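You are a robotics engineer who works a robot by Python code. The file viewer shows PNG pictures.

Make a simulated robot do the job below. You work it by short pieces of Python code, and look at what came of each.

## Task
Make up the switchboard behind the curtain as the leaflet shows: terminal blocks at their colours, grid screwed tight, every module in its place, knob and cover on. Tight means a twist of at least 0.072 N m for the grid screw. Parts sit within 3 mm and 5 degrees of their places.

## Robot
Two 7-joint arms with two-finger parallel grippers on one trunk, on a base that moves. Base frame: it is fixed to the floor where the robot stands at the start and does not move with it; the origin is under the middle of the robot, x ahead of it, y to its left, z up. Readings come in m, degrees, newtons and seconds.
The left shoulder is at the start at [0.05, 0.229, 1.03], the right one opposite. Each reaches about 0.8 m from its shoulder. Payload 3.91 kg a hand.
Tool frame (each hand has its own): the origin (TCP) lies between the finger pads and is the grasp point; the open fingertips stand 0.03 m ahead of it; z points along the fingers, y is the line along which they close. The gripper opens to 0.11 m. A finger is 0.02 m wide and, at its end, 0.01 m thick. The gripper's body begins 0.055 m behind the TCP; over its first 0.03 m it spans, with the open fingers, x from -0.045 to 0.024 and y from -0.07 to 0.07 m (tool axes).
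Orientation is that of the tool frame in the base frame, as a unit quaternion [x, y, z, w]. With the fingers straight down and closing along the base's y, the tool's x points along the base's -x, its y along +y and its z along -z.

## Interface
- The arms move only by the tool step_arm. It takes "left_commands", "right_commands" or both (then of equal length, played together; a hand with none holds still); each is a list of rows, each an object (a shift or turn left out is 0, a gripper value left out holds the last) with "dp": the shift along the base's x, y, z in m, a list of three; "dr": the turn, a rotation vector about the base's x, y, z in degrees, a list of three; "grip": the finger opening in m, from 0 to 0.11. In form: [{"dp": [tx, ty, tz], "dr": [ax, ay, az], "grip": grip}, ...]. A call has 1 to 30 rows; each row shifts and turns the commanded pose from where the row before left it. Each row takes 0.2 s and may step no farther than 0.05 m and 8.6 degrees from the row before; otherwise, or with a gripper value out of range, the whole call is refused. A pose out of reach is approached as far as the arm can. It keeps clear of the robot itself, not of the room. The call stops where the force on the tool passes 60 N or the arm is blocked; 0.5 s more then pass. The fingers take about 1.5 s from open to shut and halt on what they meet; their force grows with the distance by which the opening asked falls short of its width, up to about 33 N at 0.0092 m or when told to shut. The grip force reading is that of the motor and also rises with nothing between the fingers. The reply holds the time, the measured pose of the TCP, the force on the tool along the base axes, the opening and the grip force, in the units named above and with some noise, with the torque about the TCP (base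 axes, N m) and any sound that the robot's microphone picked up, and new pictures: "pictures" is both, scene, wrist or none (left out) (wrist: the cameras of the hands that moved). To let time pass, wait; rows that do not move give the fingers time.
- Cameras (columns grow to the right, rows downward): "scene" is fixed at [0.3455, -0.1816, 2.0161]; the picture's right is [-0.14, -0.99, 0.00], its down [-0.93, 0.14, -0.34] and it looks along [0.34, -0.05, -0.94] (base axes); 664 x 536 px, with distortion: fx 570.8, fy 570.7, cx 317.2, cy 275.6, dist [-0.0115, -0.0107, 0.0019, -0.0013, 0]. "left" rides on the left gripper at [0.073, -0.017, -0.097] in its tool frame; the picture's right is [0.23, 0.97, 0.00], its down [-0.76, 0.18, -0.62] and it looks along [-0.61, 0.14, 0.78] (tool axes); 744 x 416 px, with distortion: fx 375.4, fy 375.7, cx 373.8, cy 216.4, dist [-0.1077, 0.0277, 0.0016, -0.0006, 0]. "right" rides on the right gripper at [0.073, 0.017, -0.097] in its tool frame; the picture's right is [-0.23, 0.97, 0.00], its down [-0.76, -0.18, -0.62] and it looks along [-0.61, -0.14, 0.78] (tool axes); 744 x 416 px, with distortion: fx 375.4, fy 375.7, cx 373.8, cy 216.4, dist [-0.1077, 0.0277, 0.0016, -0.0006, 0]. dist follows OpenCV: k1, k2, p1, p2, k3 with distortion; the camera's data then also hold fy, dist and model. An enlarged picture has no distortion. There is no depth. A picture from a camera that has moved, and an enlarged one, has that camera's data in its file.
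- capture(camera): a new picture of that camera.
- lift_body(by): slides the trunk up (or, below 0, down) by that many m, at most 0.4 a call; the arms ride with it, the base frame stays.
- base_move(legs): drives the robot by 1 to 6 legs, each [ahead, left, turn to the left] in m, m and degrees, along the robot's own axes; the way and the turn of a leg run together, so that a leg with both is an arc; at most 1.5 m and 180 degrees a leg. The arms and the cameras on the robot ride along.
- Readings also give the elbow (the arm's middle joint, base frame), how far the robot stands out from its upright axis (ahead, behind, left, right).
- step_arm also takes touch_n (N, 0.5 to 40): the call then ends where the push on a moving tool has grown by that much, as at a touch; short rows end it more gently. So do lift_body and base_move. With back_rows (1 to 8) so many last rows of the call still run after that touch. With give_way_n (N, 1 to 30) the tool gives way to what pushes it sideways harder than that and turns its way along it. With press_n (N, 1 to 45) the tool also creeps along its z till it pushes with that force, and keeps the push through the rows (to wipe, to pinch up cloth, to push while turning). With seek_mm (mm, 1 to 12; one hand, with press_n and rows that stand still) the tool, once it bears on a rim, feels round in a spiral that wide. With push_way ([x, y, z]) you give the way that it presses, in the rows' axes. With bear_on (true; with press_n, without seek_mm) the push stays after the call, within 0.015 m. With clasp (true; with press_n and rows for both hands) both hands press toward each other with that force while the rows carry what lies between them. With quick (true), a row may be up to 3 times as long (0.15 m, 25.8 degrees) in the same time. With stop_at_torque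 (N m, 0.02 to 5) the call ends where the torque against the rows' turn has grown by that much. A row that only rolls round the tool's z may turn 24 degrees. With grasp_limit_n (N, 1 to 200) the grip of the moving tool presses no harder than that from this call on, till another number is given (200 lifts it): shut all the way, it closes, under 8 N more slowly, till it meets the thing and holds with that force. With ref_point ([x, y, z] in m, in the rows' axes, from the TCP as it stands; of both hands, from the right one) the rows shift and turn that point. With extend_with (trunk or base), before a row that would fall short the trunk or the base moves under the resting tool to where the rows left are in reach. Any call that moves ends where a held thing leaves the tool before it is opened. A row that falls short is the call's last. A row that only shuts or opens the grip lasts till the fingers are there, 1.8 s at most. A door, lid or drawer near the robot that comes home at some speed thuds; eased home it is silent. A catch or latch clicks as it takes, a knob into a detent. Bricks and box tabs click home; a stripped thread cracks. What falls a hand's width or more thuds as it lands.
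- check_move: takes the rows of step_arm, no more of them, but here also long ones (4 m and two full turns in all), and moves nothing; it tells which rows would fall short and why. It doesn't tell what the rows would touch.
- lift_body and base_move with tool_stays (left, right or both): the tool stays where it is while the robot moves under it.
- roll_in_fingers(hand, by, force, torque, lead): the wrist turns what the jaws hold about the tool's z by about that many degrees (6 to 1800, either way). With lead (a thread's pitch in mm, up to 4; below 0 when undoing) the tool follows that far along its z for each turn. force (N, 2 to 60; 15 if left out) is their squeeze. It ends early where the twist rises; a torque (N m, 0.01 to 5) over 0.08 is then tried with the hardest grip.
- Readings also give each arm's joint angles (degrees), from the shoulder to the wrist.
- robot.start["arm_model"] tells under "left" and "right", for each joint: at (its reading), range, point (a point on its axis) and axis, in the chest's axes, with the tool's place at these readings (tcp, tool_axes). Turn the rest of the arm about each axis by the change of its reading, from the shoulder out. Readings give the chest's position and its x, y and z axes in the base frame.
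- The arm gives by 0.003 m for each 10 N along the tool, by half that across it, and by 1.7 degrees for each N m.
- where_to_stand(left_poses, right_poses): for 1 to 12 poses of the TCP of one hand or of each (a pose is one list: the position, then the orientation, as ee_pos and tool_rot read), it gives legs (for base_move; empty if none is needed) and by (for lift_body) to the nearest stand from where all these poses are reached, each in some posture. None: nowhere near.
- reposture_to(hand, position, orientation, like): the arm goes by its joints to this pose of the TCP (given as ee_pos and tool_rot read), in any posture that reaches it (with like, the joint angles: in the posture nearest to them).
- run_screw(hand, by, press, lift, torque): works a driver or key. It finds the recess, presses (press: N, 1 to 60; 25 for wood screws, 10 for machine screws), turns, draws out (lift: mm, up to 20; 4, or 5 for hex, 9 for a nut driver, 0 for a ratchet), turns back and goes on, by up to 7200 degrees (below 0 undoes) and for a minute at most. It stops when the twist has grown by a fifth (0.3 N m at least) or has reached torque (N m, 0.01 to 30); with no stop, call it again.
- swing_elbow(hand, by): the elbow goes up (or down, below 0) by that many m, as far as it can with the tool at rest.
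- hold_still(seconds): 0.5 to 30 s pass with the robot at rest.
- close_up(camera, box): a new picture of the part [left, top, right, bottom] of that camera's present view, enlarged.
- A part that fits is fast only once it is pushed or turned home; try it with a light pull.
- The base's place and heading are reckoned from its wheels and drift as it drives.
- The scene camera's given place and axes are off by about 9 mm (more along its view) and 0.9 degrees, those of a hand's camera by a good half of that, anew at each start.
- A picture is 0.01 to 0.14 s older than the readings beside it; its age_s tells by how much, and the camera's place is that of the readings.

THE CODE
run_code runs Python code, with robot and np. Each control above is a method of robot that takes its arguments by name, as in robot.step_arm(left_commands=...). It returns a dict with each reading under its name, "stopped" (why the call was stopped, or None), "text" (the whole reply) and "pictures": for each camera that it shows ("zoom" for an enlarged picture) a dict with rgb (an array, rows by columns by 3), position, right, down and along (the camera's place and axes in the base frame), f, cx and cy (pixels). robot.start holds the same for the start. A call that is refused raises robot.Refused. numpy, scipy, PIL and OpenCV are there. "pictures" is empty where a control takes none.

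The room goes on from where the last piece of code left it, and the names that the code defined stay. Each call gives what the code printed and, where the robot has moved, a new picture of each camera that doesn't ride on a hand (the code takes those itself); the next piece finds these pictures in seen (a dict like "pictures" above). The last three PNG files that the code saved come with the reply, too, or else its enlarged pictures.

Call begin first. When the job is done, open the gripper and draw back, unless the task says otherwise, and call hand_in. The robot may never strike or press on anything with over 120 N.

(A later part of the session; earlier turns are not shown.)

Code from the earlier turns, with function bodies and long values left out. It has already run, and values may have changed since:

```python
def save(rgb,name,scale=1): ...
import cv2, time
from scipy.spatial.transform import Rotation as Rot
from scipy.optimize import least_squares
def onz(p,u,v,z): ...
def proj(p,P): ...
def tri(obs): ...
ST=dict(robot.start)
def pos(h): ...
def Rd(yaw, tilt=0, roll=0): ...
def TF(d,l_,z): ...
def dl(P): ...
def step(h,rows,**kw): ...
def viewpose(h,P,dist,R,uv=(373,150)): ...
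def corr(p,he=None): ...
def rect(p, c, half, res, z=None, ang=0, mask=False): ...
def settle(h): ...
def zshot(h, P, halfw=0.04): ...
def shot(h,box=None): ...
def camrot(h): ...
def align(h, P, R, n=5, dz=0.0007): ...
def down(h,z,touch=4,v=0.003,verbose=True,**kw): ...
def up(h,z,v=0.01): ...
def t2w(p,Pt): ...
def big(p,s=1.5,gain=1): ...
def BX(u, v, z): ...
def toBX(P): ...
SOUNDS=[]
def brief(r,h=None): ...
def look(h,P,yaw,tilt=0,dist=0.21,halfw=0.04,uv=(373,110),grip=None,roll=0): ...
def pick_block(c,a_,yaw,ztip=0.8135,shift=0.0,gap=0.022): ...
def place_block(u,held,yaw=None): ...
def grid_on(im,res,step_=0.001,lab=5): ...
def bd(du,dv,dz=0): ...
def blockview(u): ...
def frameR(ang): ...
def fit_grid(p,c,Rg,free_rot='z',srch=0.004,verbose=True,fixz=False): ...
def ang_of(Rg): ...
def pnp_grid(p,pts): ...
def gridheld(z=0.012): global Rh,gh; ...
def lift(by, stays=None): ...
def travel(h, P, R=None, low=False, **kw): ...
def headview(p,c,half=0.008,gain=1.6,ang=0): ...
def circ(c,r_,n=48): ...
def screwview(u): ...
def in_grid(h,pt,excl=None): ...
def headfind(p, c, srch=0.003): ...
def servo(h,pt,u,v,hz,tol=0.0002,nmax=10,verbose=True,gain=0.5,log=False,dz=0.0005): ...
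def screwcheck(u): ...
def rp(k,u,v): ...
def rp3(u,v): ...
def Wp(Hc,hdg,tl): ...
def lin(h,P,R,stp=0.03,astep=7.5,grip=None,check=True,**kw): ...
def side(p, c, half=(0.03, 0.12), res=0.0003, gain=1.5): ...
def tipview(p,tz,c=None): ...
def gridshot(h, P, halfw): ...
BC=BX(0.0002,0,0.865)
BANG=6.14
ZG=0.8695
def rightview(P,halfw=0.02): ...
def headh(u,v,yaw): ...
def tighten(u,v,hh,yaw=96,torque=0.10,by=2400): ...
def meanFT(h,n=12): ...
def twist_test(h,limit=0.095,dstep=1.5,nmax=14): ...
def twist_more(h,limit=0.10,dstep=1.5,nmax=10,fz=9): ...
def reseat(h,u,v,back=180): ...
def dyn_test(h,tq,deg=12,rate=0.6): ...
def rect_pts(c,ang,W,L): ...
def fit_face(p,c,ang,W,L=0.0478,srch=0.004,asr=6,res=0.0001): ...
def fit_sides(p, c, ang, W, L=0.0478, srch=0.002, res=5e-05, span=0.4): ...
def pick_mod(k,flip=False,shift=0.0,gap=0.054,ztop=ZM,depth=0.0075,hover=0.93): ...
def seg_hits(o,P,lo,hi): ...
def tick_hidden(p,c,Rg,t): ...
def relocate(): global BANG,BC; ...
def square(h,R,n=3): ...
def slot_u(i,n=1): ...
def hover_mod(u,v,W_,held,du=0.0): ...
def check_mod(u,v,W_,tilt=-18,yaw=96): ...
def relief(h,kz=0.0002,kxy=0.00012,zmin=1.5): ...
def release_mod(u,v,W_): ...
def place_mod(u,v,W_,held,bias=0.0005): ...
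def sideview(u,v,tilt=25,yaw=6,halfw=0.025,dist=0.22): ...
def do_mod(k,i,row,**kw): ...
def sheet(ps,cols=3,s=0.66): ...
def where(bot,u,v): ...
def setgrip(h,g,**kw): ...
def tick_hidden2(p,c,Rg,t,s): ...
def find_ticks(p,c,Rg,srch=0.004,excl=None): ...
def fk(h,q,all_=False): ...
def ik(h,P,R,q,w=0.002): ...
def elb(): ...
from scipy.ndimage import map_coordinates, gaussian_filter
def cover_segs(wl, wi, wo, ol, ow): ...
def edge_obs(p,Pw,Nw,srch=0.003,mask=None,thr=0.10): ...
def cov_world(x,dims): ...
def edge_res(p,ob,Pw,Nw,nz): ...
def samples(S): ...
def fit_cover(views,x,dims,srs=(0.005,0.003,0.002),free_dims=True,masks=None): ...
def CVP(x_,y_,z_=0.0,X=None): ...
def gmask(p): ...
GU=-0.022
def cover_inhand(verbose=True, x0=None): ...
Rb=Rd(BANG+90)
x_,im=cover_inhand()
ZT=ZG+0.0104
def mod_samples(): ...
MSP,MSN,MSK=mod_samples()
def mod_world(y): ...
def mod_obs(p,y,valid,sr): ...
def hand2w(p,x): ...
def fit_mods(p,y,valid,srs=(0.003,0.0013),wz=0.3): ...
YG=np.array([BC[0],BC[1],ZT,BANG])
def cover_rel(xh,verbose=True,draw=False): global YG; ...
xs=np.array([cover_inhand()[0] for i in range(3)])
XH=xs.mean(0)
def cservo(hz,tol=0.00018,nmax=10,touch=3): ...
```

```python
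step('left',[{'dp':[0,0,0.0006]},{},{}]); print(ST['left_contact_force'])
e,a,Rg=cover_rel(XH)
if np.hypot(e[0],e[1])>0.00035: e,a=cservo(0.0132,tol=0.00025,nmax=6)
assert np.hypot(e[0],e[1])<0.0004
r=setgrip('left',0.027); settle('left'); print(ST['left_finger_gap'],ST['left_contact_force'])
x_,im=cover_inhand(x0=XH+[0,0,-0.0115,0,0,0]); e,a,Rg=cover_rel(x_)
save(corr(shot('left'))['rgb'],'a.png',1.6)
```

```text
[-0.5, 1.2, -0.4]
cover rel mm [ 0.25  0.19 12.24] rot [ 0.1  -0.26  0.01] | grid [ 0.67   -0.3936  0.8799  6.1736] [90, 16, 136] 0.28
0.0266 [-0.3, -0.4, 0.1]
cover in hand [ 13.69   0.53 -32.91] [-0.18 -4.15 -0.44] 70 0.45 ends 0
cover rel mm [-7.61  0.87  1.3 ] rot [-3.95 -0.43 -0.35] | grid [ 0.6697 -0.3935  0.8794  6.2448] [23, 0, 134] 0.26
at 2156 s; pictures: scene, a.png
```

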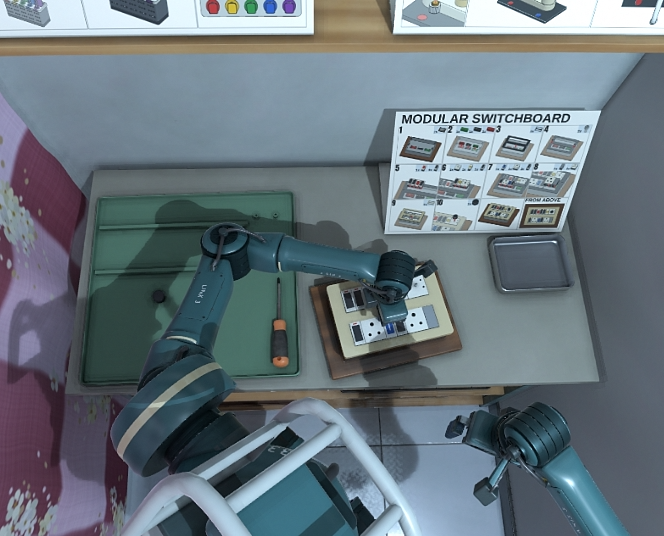

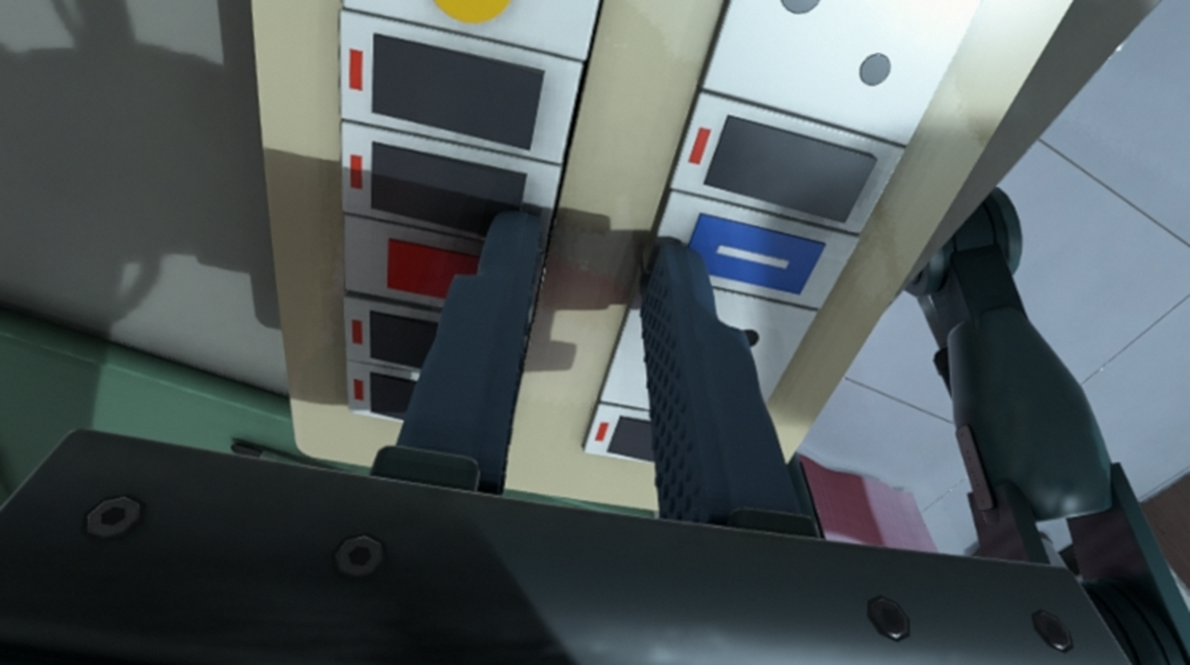

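```python
up('left',0.96,v=0.006)
R=Rd(96,-12); travel('left',viewpose('left',BX(0,0,ZT),0.27,R,uv=(373,120)),R,yaw=96,grip=0.11); settle('left'); pv1=corr(shot('left'))
z3=robot.close_up(camera='scene',box=[310,255,470,385])['pictures']['zoom']['rgb']
save(pv1['rgb'],'a.png',1.6); save(z3,'b.png')
```

```text
at 2159 s; pictures: scene, a.png, b.png
```

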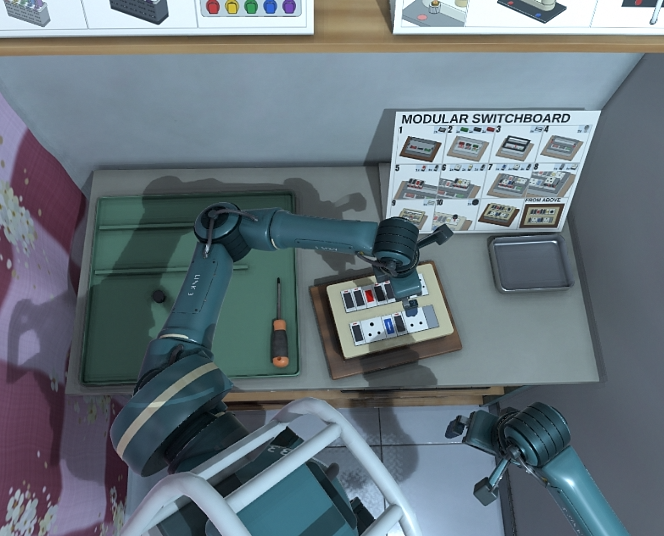

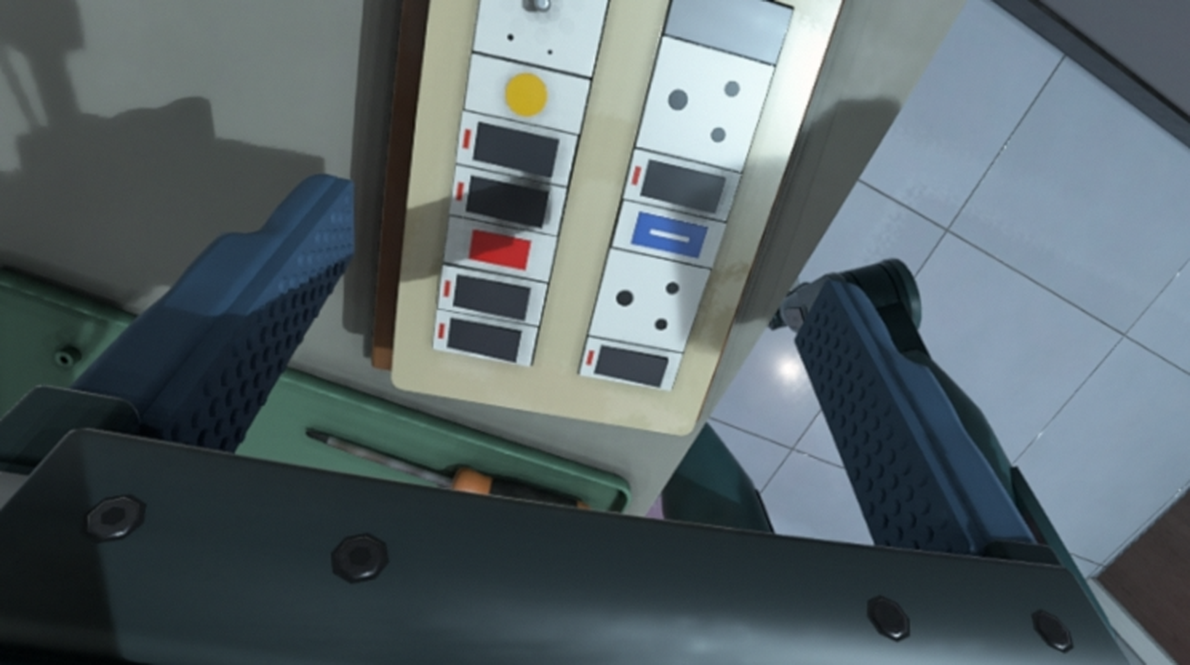

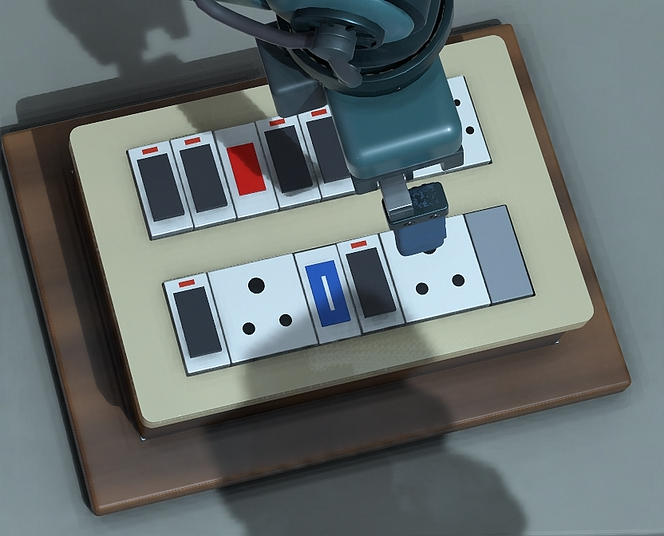

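```python
Rb=Rd(BANG+90); GC=np.array([YG[0],YG[1],ZT])
travel('left',GC+[0,0,0.07],Rb,yaw=96,grip=0.0,stp=0.02); setgrip('left',0.0)
print(align('left',GC+[0,0,0.036],Rb,n=3))
pp=zshot('left',GC,0.03); save(big(pp,1.0),'a.png')
ns=len(SOUNDS)
r=down('left',ZT+0.024,touch=3,v=0.002)
for i in range(10):
    if len(SOUNDS)>ns or ST['left_contact_force'][2]>20: break
    r=step('left',[{'dp':[0,0,-0.0005]}]*2+[{}]); print(round((pos('left')[2]-0.03-ZT)*1000,1),ST['left_contact_force'],end='; ')
print(SOUNDS[ns:])
pp=zshot('left',GC,0.03); save(big(pp,1.0),'b.png')
```

```text
(array([-0.5819,  0.22  , -0.3376]), array([0.1136, 0.0803, 0.1493]))
  HEARD snap t 2168.2
l: p=[ 0.6702 -0.3952  0.9077] F=[1.0, 0.9, 1.8] T=[0.07, 0.01, 0.03] gap=0.0002 gf=6.2 t=2168.2 stop=stopped in row 7 (left hand): the force on the tool changed by as much as w 
[(2168.2, 'snap')]
at 2168 s; pictures: scene, a.png, b.png
```

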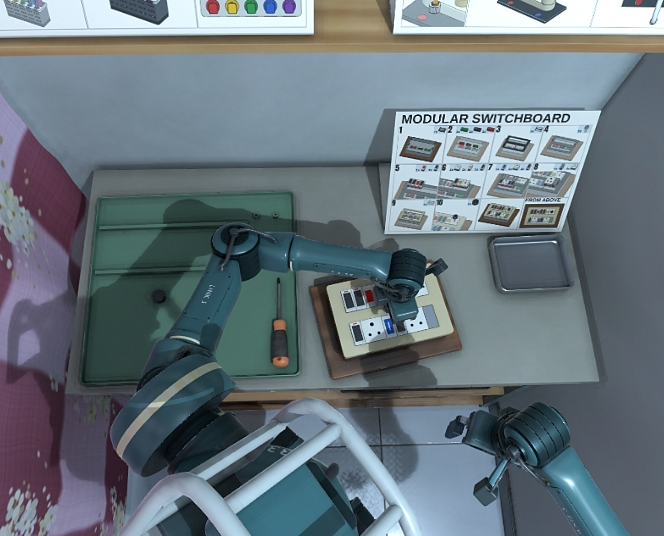

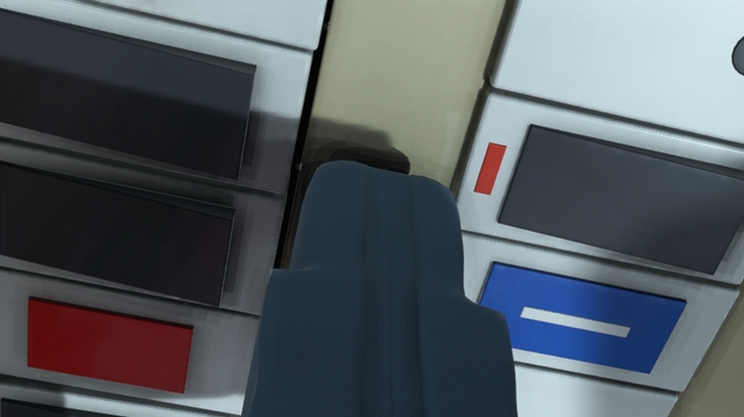

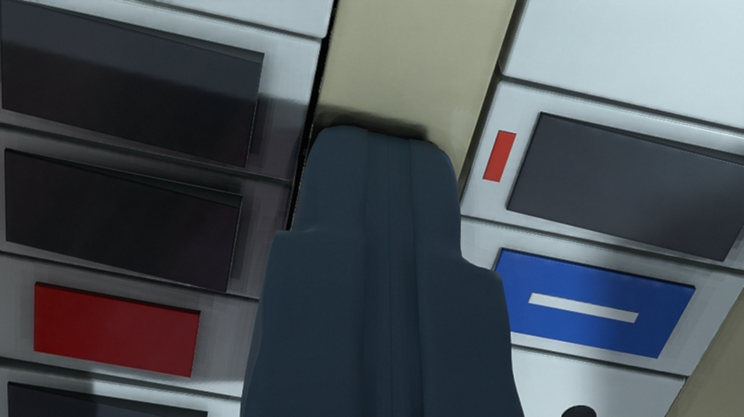

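```python
for i in range(6):
    if ST['left_contact_force'][2]>9: break
    r=step('left',[{'dp':[0,0,-0.0005]}]*2+[{}]); print(round((pos('left')[2]-0.03-ZT)*1000,1),ST['left_contact_force'],end='; ')
up('left',0.96,v=0.008)
ims=[]
for u_ in (-0.075,0.075):
    p=sideview(u_,-0.05,dist=0.22,halfw=0.035); ims.append(big(p,1.0))
print(SOUNDS[-2:]); save(sheet(ims,2,1.0),'a.png')
```

```text
-2.3 [2.2, 1.1, 4.6]; -2.3 [2.1, 0.8, 5.9]; -2.3 [1.9, 0.6, 6.7]; -2.3 [2.0, 1.7, 9.7]; [(2091.9, 'snap'), (2168.2, 'snap')]
at 2179 s; pictures: scene, a.png
```

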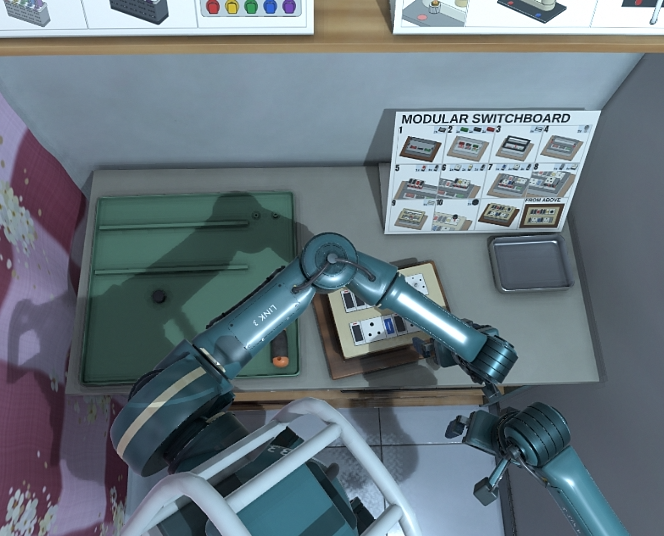

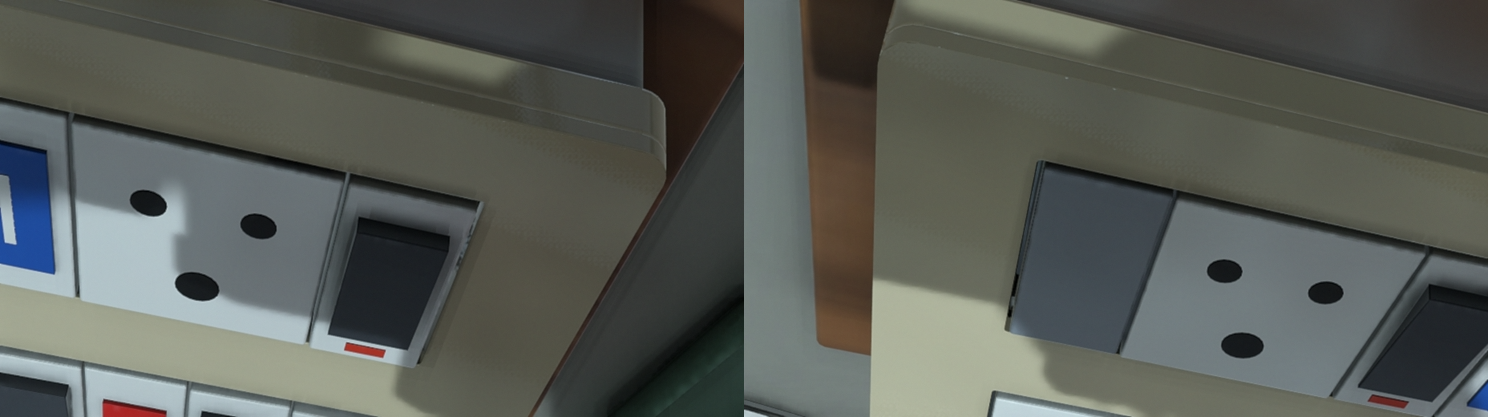

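```python
SP=BX(0.0675,0.036,ZT+0.005); SV=[]
p=look('left',SP,6,tilt=20,dist=0.2,halfw=0.02,uv=(373,110),grip=0.11); SV.append(p); print(pos('left'))
up('left',0.97)
p=look('left',SP,96,tilt=10,dist=0.19,halfw=0.02,uv=(373,100),grip=0.11); SV.append(p); print(pos('left'))
p=look('left',SP,96,tilt=-18,dist=0.19,halfw=0.02,uv=(373,95),grip=0.11); SV.append(p); print(pos('left'))
save(sheet([big(q,1.0) for q in SV],2,1.0),'a.png')
```

```text
[ 0.6825 -0.4597  0.9677]
[ 0.7137 -0.465   0.965 ]
[ 0.7081 -0.4236  0.9607]
at 2187 s; pictures: scene, a.png
```

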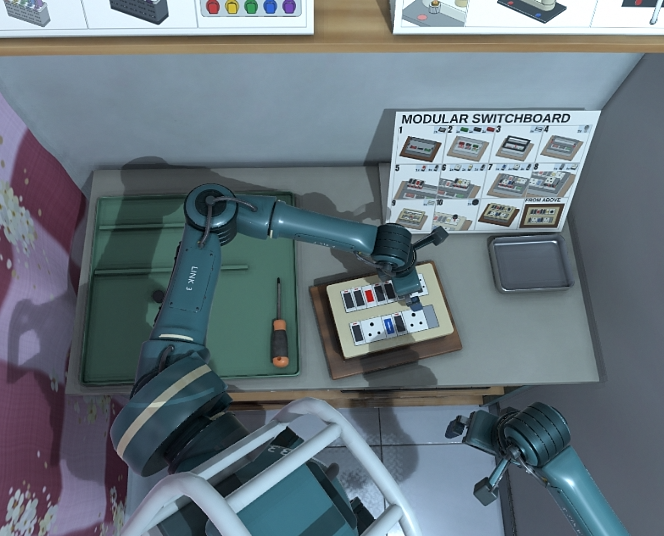

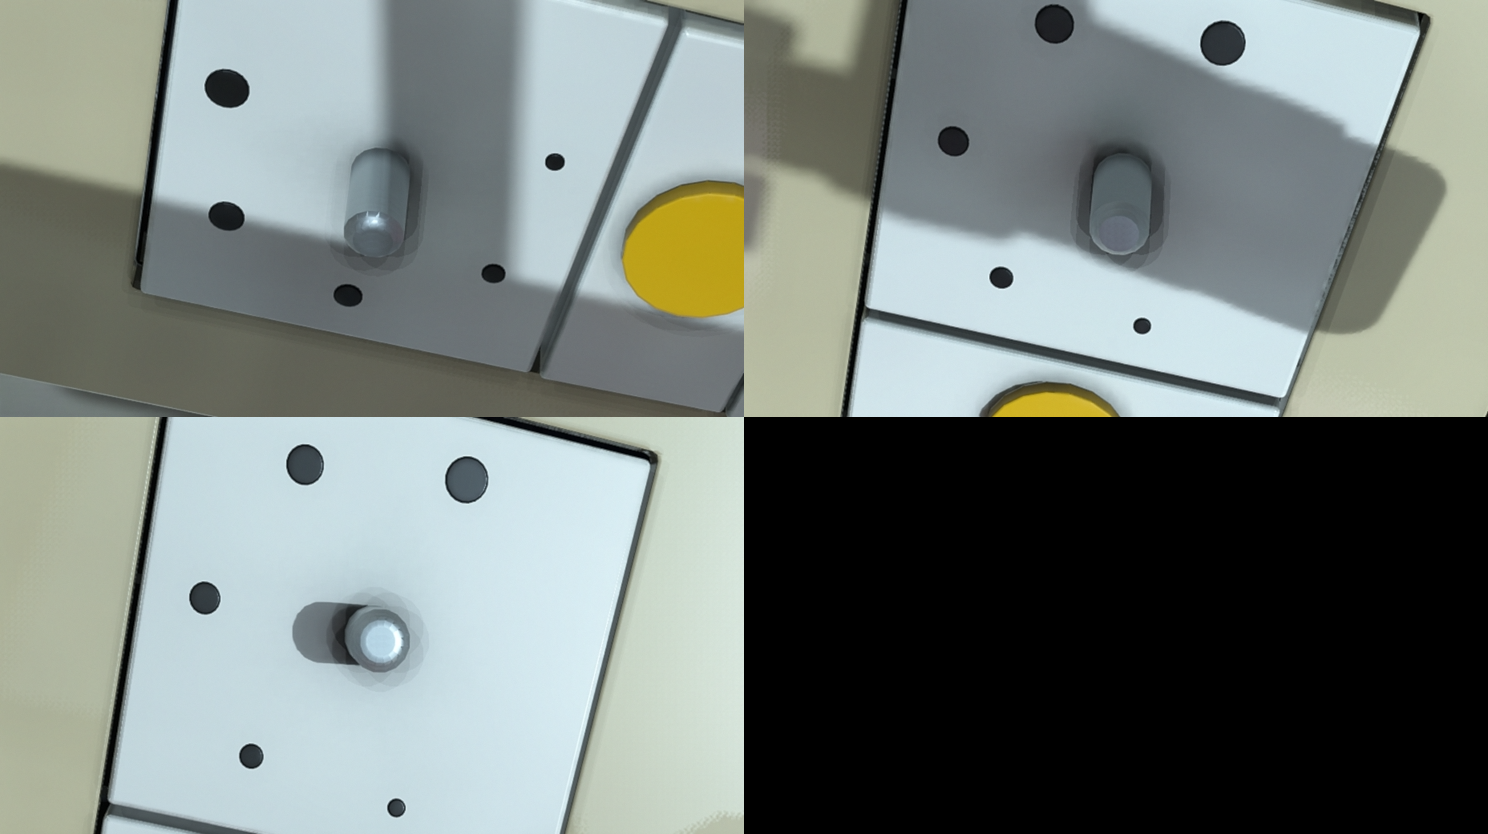

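```python
px={'tip':[(0,373,239),(1,1120-744,234),(2,381,641-417)],
'd5':[(0,227,88),(1,1223-744,43),(2,467,479-417)],'d4':[(0,226,216),(1,1054-744,23),(2,305,464-417)],'d3':[(0,348,295),(1,953-744,141),(2,204,597-417)],
'd2':[(0,493,273),(1,1001-744,277),(2,251,756-417)],'d1':[(0,555,161),(1,1142-744,326),(2,396,807-417)]}
for i in range(3):
    D={k:toBX(onz(SV[i],o[i][1],o[i][2],ZT)) for k,o in px.items() if k!='tip'}
    Q=np.array([D[k][:2] for k in ('d1','d2','d3','d4','d5')]); A=np.c_[2*Q,np.ones(5)]; c_=np.linalg.lstsq(A,(Q**2).sum(1),rcond=None)[0]; rr=np.sqrt(c_[2]+c_[0]**2+c_[1]**2)
    print(i,(c_[:2]*1000).round(2),round(rr*1000,2),np.degrees(np.arctan2(*(Q-c_[:2]).T)).round(1),'tip at z+8,10,12:',[((toBX(onz(SV[i],*px['tip'][i][1:],ZT+z))[:2]-c_[:2])*1000).round(2).tolist() for z in (0.008,0.010,0.012)])
pw=corr(shot('left')); 
up('left',0.98)
KN=TF(0.768,0.19,0.815)
travel('left',TF(0.78,-0.05,0.98),Rd(96),yaw=96,stp=0.03)
lift(0.07,'left')
KV=[]
KV.append(look('left',KN,96,tilt=15,dist=0.19,halfw=0.025,uv=(373,110),grip=0.11)); print(dl(pos('left')),ST['left_joint angles'])
KV.append(look('left',KN,96,tilt=-15,dist=0.19,halfw=0.025,uv=(373,100),grip=0.11)); print(dl(pos('left')),ST['left_joint angles'])
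save(sheet([big(q,1.0,1.8) for q in KV],2,1.0),'a.png'); save(pw['rgb'],'b.png',1.3)
```

```text
0 [67.2  34.78] 17.48 [-110.4  -55.1   -0.2   54.7  109.9] tip at z+8,10,12: [[-0.21, 1.43], [0.01, -0.43], [0.22, -2.3]]
1 [67.12 35.02] 17.52 [-110.1  -55.1   -0.2   54.8  109.8] tip at z+8,10,12: [[-1.14, -0.3], [0.09, -0.1], [1.33, 0.11]]
2 [66.61 35.32] 17.56 [-110.2  -55.3   -0.1   55.   110.1] tip at z+8,10,12: [[-0.06, -0.23], [0.02, -0.06], [0.1, 0.1]]
lift [0.2685, -0.0959, 1.2499] [ 0.7677 -0.1431  0.981 ] [ 0.368  -0.4692  1.1686] None
[0.7711 0.172  0.8907] [70.8, 104.7, -111.7, 115.8, -109.7, 66.3, -14.0]
[0.7587 0.2146 0.8907] [78.9, 125.3, -122.5, 110.1, -83.3, 39.4, -56.7]
at 2197 s; pictures: scene, a.png, b.png
```

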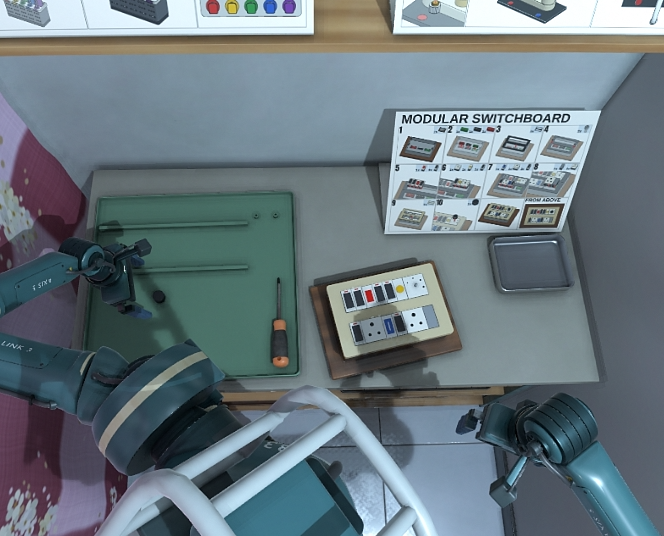

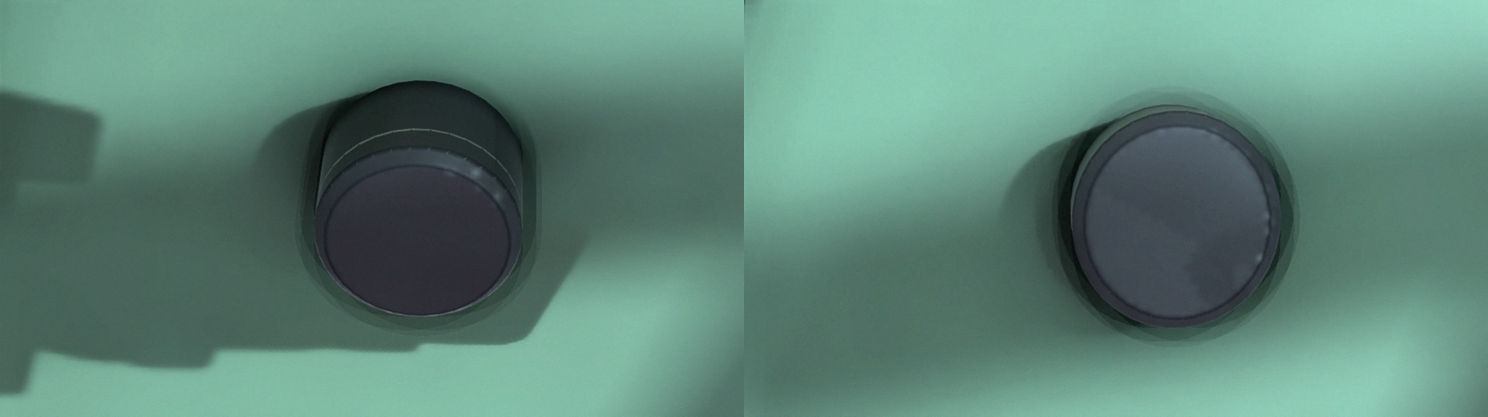

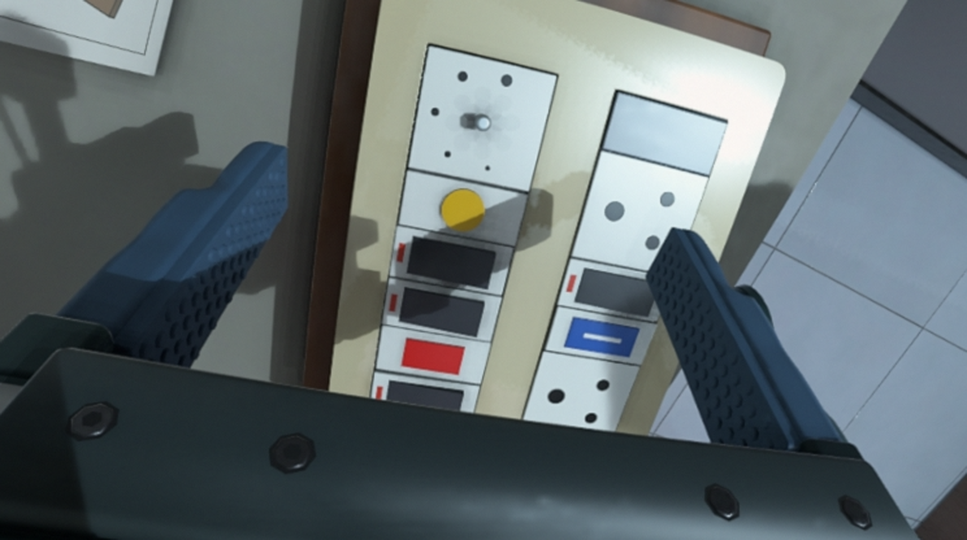

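```python
K0,e=tri([(KV[0],418,240),(KV[1],433,222)]); print(K0,e)
for q,pts in ((KV[0],[(326,238),(511,236),(418,166),(420,314),(315,235),(523,235)]),(KV[1],[(342,222),(524,222),(433,127),(433,317),(327,218),(537,218)])):
    print([round(np.linalg.norm((onz(q,u,v,K0[2])-K0)[:2])*1000,2) for u,v in pts])
print('base edge',[round(np.linalg.norm((onz(KV[0],420,80,z)-K0)[:2])*1000,2) for z in (0.803,0.804,0.805)])
R=Rd(96)
travel('left',K0+[0,0,0.065],R,yaw=96,grip=0.04,stp=0.015); settle('left'); print(align('left',K0+[0,0,0.042],R,n=3),ST['left_joint angles'])
pk=zshot('left',K0,0.025); im=np.ascontiguousarray(big(pk,1.0,1.8))
for rr,z in ((0.0105,K0[2]),(0.012,K0[2]-0.0015),(0.012,0.804)):
    for q in proj(pk,[[K0[0]+rr*np.cos(t),K0[1]+rr*np.sin(t),z] for t in np.linspace(0,2*np.pi,36)]): cv2.circle(im,(int(round(q[0])),int(round(q[1]))),1,(255,255,0),-1)
save(im,'a.png',1.4)
```

```text
[0.7789 0.0947 0.818 ] [0.0001, 0.0001]
[np.float64(11.56), np.float64(11.43), np.float64(10.81), np.float64(11.94), np.float64(12.92), np.float64(12.91)]
[np.float64(11.12), np.float64(11.36), np.float64(10.96), np.float64(11.61), np.float64(12.96), np.float64(12.96)]
base edge [np.float64(12.53), np.float64(13.16), np.float64(13.8)]
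(array([ 0.8811,  0.4495, -0.1569]), array([-0.3333,  0.4294, -0.4412])) [73.7, 110.4, -123.4, 112.3, -107.1, 43.3, -23.3]
at 2202 s; pictures: scene, a.png
```

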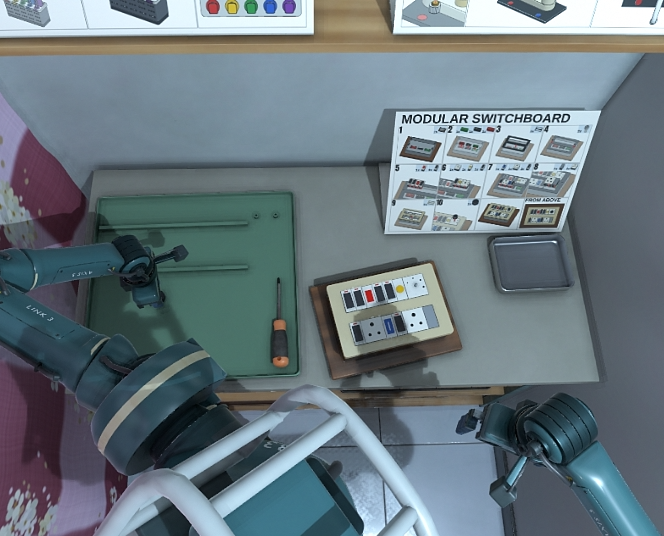

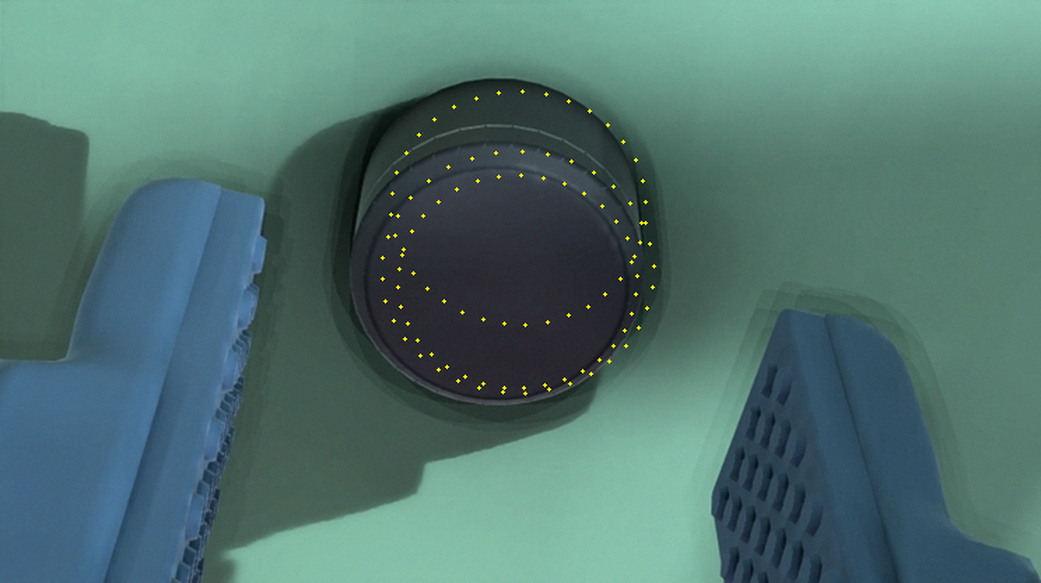

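```python
def ring_fit(p,c,r0=0.0113,sr=0.0012,free_z=False,angs=None,its=3):
    g=gaussian_filter(np.asarray(p['rgb']).astype(float).mean(2),1.0); c=np.array(c,float); H_,W_=g.shape
    angs=np.linspace(0,2*np.pi,72,endpoint=False) if angs is None else angs
    for it in range(its):
        ts=np.linspace(-sr,sr,41); O=[]
        for t in angs:
            d=np.array([np.cos(t),np.sin(t),0]); uv=proj(p,c+(r0+ts[:,None])*d); pr=map_coordinates(g,[uv[:,1],uv[:,0]],order=1,mode='nearest')
            dd=np.r_[np.zeros(5),pr[10:]+pr[:-10]-2*pr[5:-5],np.zeros(5)]/pr.mean(); j=dd.argmax()
            if dd[j]>0.06 and 5<j<35: O.append(uv[j])
        O=np.array(O); Q=np.array([onz(p,u,v,c[2])[:2] for u,v in O])
        s=least_squares(lambda z: (np.hypot(*(Q-c[:2]-z[:2]*1e-3).T)*1000-z[2]),[0,0,r0*1000],loss='cauchy',f_scale=0.12); c[:2]+=s.x[:2]*1e-3
    return c,s.x[2],len(O),np.median(np.abs(s.fun))
def draw_ring(p,c,rr=0.0113,gain=1.8):
    im=np.ascontiguousarray(big(p,1.0,gain))
    for q in proj(p,[[c[0]+rr*np.cos(t),c[1]+rr*np.sin(t),c[2]] for t in np.linspace(0,2*np.pi,36)]): cv2.circle(im,(int(round(q[0])),int(round(q[1]))),1,(255,255,0),-1)
    return im
c=onz(pk,497/1.4,281/1.4,0.818); c,rr,nn,res=ring_fit(pk,c); print(c,rr,nn,res,pk['Rt'].inv().apply(c-pk['tcpm'])*1000)
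for i in range(4):
    d=(c-pk['tcpm'])*[1,1,0]; dr=(R*pk['Rt'].inv()).as_rotvec(degrees=True)
    if np.linalg.norm(d)<0.0004 and np.linalg.norm(dr)<0.3: break
    step('left',[{'dp':(d*0.7).tolist(),'dr':(dr*0.6).tolist()},{'dp':[0,0,0.0007]},{'dp':[0,0,-0.0007]},{}])
    pk=zshot('left',c,0.025); c,rr,nn,res=ring_fit(pk,c,its=4); print(c,round(rr,2),nn,round(res,3),(pk['Rt'].inv().apply(c-pk['tcpm'])*1000).round(2),dr.round(2))
save(draw_ring(pk,c),'a.png',1.3)
```

```text
[0.7806 0.0955 0.818 ] 11.449473698151301 72 0.030363848038703622 [-0.0746 -0.4896 41.8212]
[0.7807 0.0949 0.818 ] 11.41 72 0.007 [ 0.14 -0.58 41.9 ] [-0.33  0.43 -0.44]
[0.7798 0.0942 0.818 ] 11.37 72 0.015 [ 0.2   0.06 40.44] [0.16 0.26 0.06]
[0.7798 0.0947 0.818 ] 11.44 72 0.017 [-0.04  0.08 41.7 ] [ 0.18 -0.24  0.1 ]
at 2205 s; pictures: scene, a.png
```

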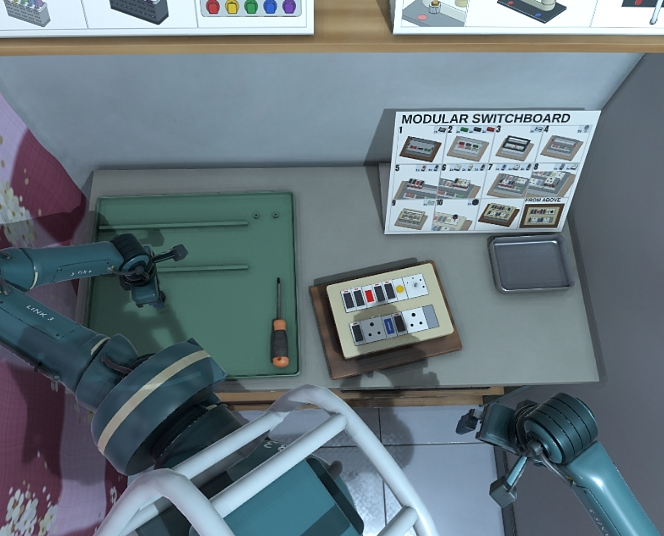

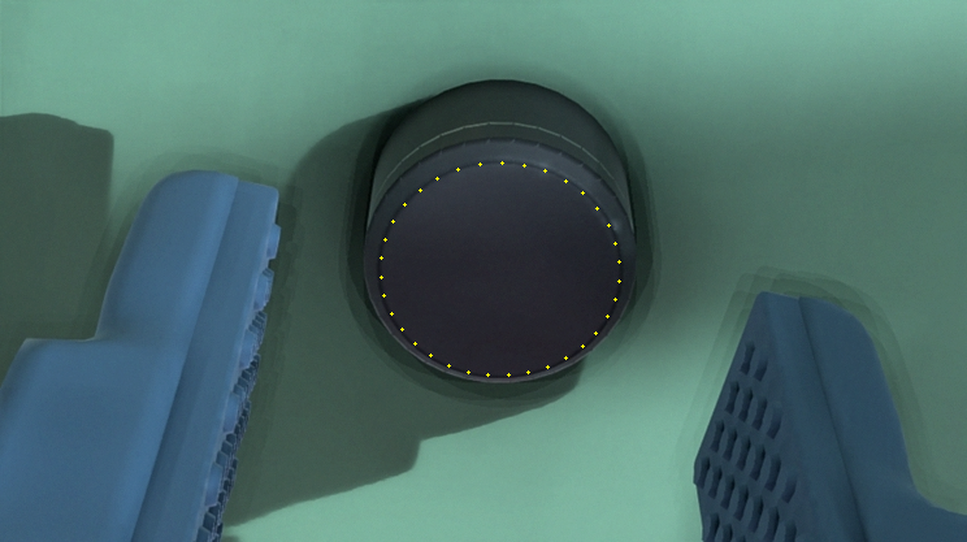

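```python
setgrip('left',0.034)
r=down('left',0.818+0.020,touch=3); assert not r['stopped']
zs=[]
for i in range(3): settle('left'); zs.append(shot('left')['tcpm'][2])
setgrip('left',0.0,grasp_limit_n=20); zs.append(shot('left')['tcpm'][2]); hzk=np.mean(zs)-0.818
print('gap',ST['left_finger_gap'],ST['left_gripper_force'],ST['left_contact_force'],np.round((np.array(zs)-0.818)*1000,1))
def knob_inhand():
    p=zshot('left',pos('left')-[0,0,hzk],0.022); c,rr,nn,res=ring_fit(p,t2w(p,[0,0,hzk]),its=4); h=p['Rt'].inv().apply(c-p['tcpm']); print('knob in hand',(h*1000).round(2),round(rr,2),nn,round(res,3)); return h,p,c
knob_inhand()
up('left',0.87,v=0.005); up('left',0.94,v=0.012)
hk,p,c=knob_inhand(); save(draw_ring(p,c),'a.png',1.3)
```

```text
l: p=[0.7791 0.0934 0.8376] F=[0.1, -0.7, -0.4] T=[0.04, -0.01, 0.01] gap=0.0343 gf=0.2 t=2208.1 stop=None 
gap 0.0247 25.7 [0.3, 1.1, -0.3] [20.1 20.1 20.1 20.1]
knob in hand [-0.19  0.06 20.12] 11.49 68 0.053
knob in hand [-0.19  0.05 20.12] 11.46 67 0.045
at 2215 s; pictures: scene, a.png
```

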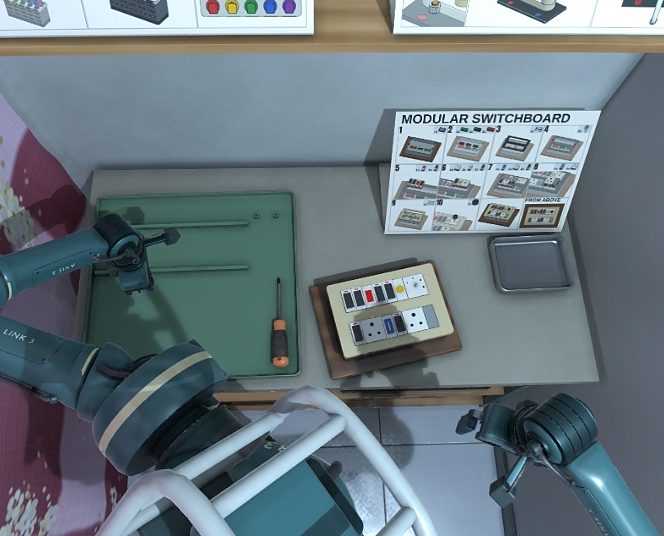

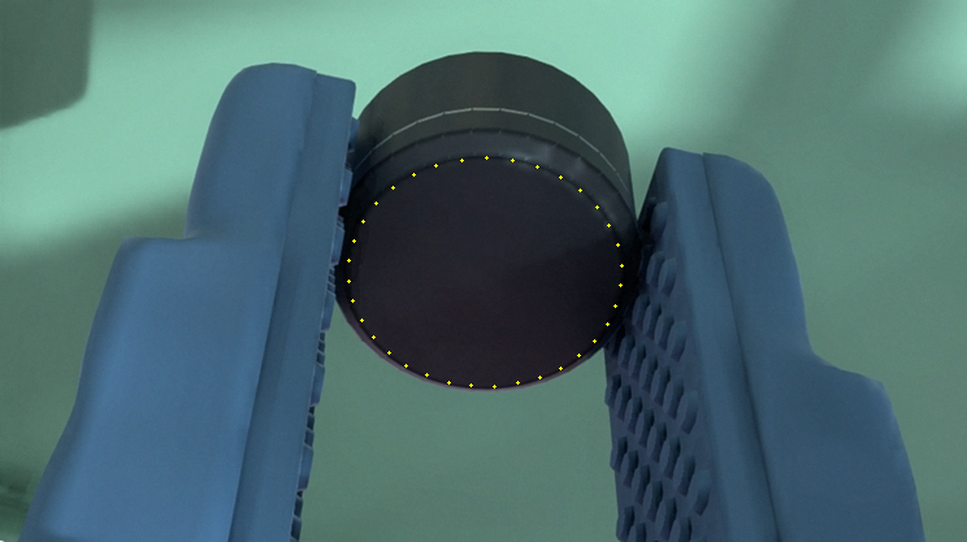

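```python
up('left',0.97)
travel('left',TF(0.80,-0.05,0.97),Rd(96),yaw=96,stp=0.03)
lift(-0.07,'left')
SPW=BX(0.067,0.035,ZT); Rb=Rd(BANG+90)
travel('left',SPW+[0,0,0.085],Rb,yaw=96,stp=0.03); settle('left'); print(square('left',Rb))
travel('left',SPW+[0,0,0.0341+0.010+0.012],Rb,yaw=96,stp=0.008); settle('left')
DOT=[(np.radians(a_),r_) for a_,r_ in ((110,0.0021),(55,0.0018),(0,0.0015))]
def dots_fit(p,c):
    g=np.asarray(p['rgb']).astype(float).mean(2); out=[]; q=dict(p); 
    for a_,r_ in DOT[:2]:
        off=bd(0.0175*np.sin(a_),0.0175*np.cos(a_)); off=np.array([off[0],off[1],0]); d=c+off
        for it in range(3):
            im=rect(p,d,0.0042,0.0001).astype(float).mean(2); s_=gaussian_filter(im,1)
            bg=cv2.morphologyEx(s_.astype(np.float32),cv2.MORPH_CLOSE,cv2.getStructuringElement(cv2.MORPH_ELLIPSE,(51,51)))
            m=(s_<0.62*bg).astype(np.uint8); nl,lab,st,ce=cv2.connectedComponentsWithStats(m)
            ks=[k for k in range(1,nl) if st[k,4]>250]
            if not ks: d=None; break
            k=min(ks,key=lambda k:np.hypot(*(ce[k]-42))); d=d+np.array([-(ce[k][1]-42),-(ce[k][0]-42),0])*0.0001
        if d is not None: out.append((d-off,d,np.sqrt(st[k,4]/np.pi)*0.1))
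    return out
def knob_rel(verbose=True,draw=None):
    global SPW
    p=zshot('left',SPW+[0,0,0.008],0.028); o=dots_fit(p,SPW); assert len(o)==2
    SPW=np.mean([x[0] for x in o],axis=0); b=t2w(p,hk+[0,0,0.014]); e=b-SPW
    if verbose: print('knob bottom rel (world xyz mm)',(e*1000).round(2),'dots differ',((o[0][0]-o[1][0])*1000).round(2)[:2],[round(x[2],2) for x in o],'F',ST['left_contact_force'])
    if draw:
        im=draw_ring(p,t2w(p,hk),gain=1.0)
        for q in proj(p,[x[1] for x in o]+[SPW,SPW+[0,0,0.010]]): cv2.circle(im,(int(round(q[0])),int(round(q[1]))),2,(255,0,0),-1)
        save(im,draw,1.3)
    return e
hk,_,_=knob_inhand(); e=knob_rel(); e=knob_rel(draw='a.png')
```

```text
lift [0.2691, -0.0954, 1.1817] [ 0.7871 -0.1475  0.9721] [ 0.3681 -0.4698  1.0985] None
[-0.02  0.11  0.19]
knob in hand [-0.32  0.02 20.12] 11.56 64 0.071
knob bottom rel (world xyz mm) [ 0.16  0.46 20.81] dots differ [-0.01 -0.02] [np.float64(2.18), np.float64(1.88)] F [-0.5, 0.0, 0.1]
knob bottom rel (world xyz mm) [ 0.16  0.46 20.81] dots differ [-0.01 -0.02] [np.float64(2.18), np.float64(1.88)] F [-0.5, 0.0, 0.1]
at 2228 s; pictures: scene, a.png
```

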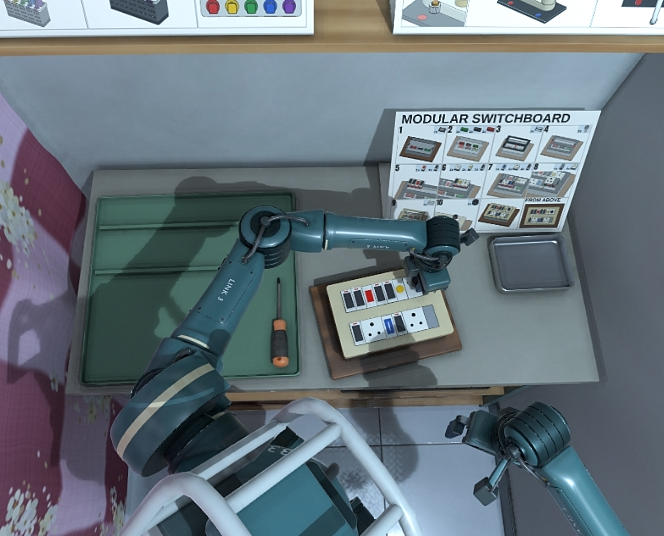

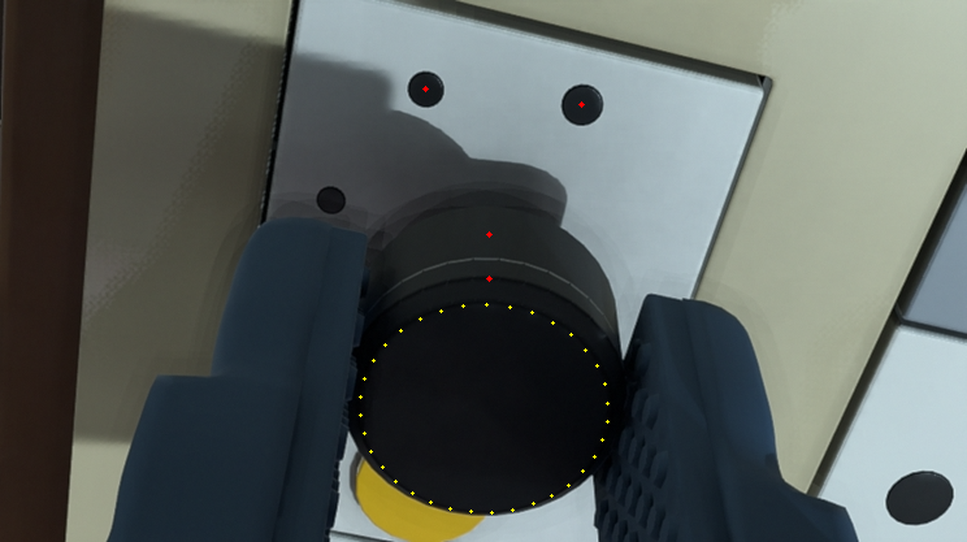

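```python
def kservo(hz,tol=0.0002,nmax=8):
    for i in range(nmax+1):
        e=knob_rel(); d=np.array([0,0,hz])-e
        if (np.hypot(d[0],d[1])<tol and abs(d[2])<0.001) or i==nmax: break
        dw=d*[0.55,0.55,0.8]; N=int(max(1,np.ceil(np.linalg.norm(dw)/0.002)))
        r=step('left',[{'dp':(dw/N).tolist()}]*N+[{'dp':[0,0,0.0005]},{'dp':[0,0,-0.0005]},{}],touch_n=3)
        if r['stopped']: print(brief(r,'left')); break
    return e
kservo(0.0125); ns=len(SOUNDS); print('--')
for i in range(14):
    F=np.array(ST['left_contact_force']); dxy=np.clip(F*[0.0001,0.0001,0],-0.0005,0.0005) if np.hypot(F[0],F[1])>1.5 else np.zeros(3)
    r=step('left',[{'dp':(dxy/2+[0,0,-0.001]).tolist()}]*2,touch_n=6); e=knob_rel()
    if len(SOUNDS)>ns or ST['left_contact_force'][2]>7 or r['stopped'] or e[2]<0.0003: break
e=knob_rel(draw='a.png')
```

```text
knob bottom rel (world xyz mm) [ 0.16  0.46 20.81] dots differ [-0.01 -0.02] [np.float64(2.18), np.float64(1.88)] F [-0.5, 0.0, 0.1]
knob bottom rel (world xyz mm) [ 0.38 -0.51 14.01] dots differ [-0.04 -0.07] [np.float64(2.18), np.float64(1.88)] F [-0.4, -0.8, 0.5]
knob bottom rel (world xyz mm) [ 0.38  0.11 12.61] dots differ [ 0.   -0.07] [np.float64(2.18), np.float64(1.87)] F [-0.1, 0.9, 0.2]
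knob bottom rel (world xyz mm) [-0.35 -0.27 13.17] dots differ [-0.01 -0.09] [np.float64(2.18), np.float64(1.88)] F [0.0, 0.5, 0.0]
knob bottom rel (world xyz mm) [ 0.75 -0.22 12.83] dots differ [-0.01 -0.06] [np.float64(2.18), np.float64(1.88)] F [0.6, -0.1, -0.3]
knob bottom rel (world xyz mm) [-0.23 -0.25 12.76] dots differ [-0.02 -0.07] [np.float64(2.19), np.float64(1.88)] F [0.1, -1.2, -0.4]
knob bottom rel (world xyz mm) [-0.16 -0.31 12.5 ] dots differ [-0.02 -0.07] [np.float64(2.18), np.float64(1.87)] F [-0.6, 0.9, 0.2]
knob bottom rel (world xyz mm) [-0.07 -0.29 12.36] dots differ [-0.02 -0.08] [np.float64(2.19), np.float64(1.88)] F [0.6, 0.2, 0.5]
knob bottom rel (world xyz mm) [ 0.07  0.81 12.14] dots differ [-0.   -0.08] [np.float64(2.18), np.float64(1.87)] F [-0.2, 0.8, -1.0]
--
knob bottom rel (world xyz mm) [0.1  0.42 9.54] dots differ [ 0.03 -0.07] [np.float64(2.18), np.float64(1.86)] F [0.1, -0.3, -0.3]
knob bottom rel (world xyz mm) [0.22 0.54 8.55] dots differ [-0.04 -0.1 ] [np.float64(2.19), np.float64(1.87)] F [-0.6, -0.3, 0.3]
knob bottom rel (world xyz mm) [-0.17  0.51  6.05] dots differ [ 0.04 -0.05] [np.float64(2.18), np.float64(1.87)] F [0.0, 0.2, 0.8]
knob bottom rel (world xyz mm) [-0.22  0.79  4.16] dots differ [-0.01 -0.09] [np.float64(2.19), np.float64(1.87)] F [0.3, -0.2, -0.9]
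knob bottom rel (world xyz mm) [-0.2   1.33  1.21] dots differ [ 0.08 -0.07] [np.float64(2.17), np.float64(1.86)] F [-0.5, 0.0, 0.1]
knob bottom rel (world xyz mm) [-0.1   1.15  0.09] dots differ [ 0.04 -0.1 ] [np.float64(2.18), np.float64(1.87)] F [0.6, 0.5, 2.2]
knob bottom rel (world xyz mm) [-0.1   1.15  0.09] dots differ [ 0.04 -0.09] [np.float64(2.18), np.float64(1.87)] F [0.6, 0.5, 2.2]
at 2241 s; pictures: scene, a.png
```

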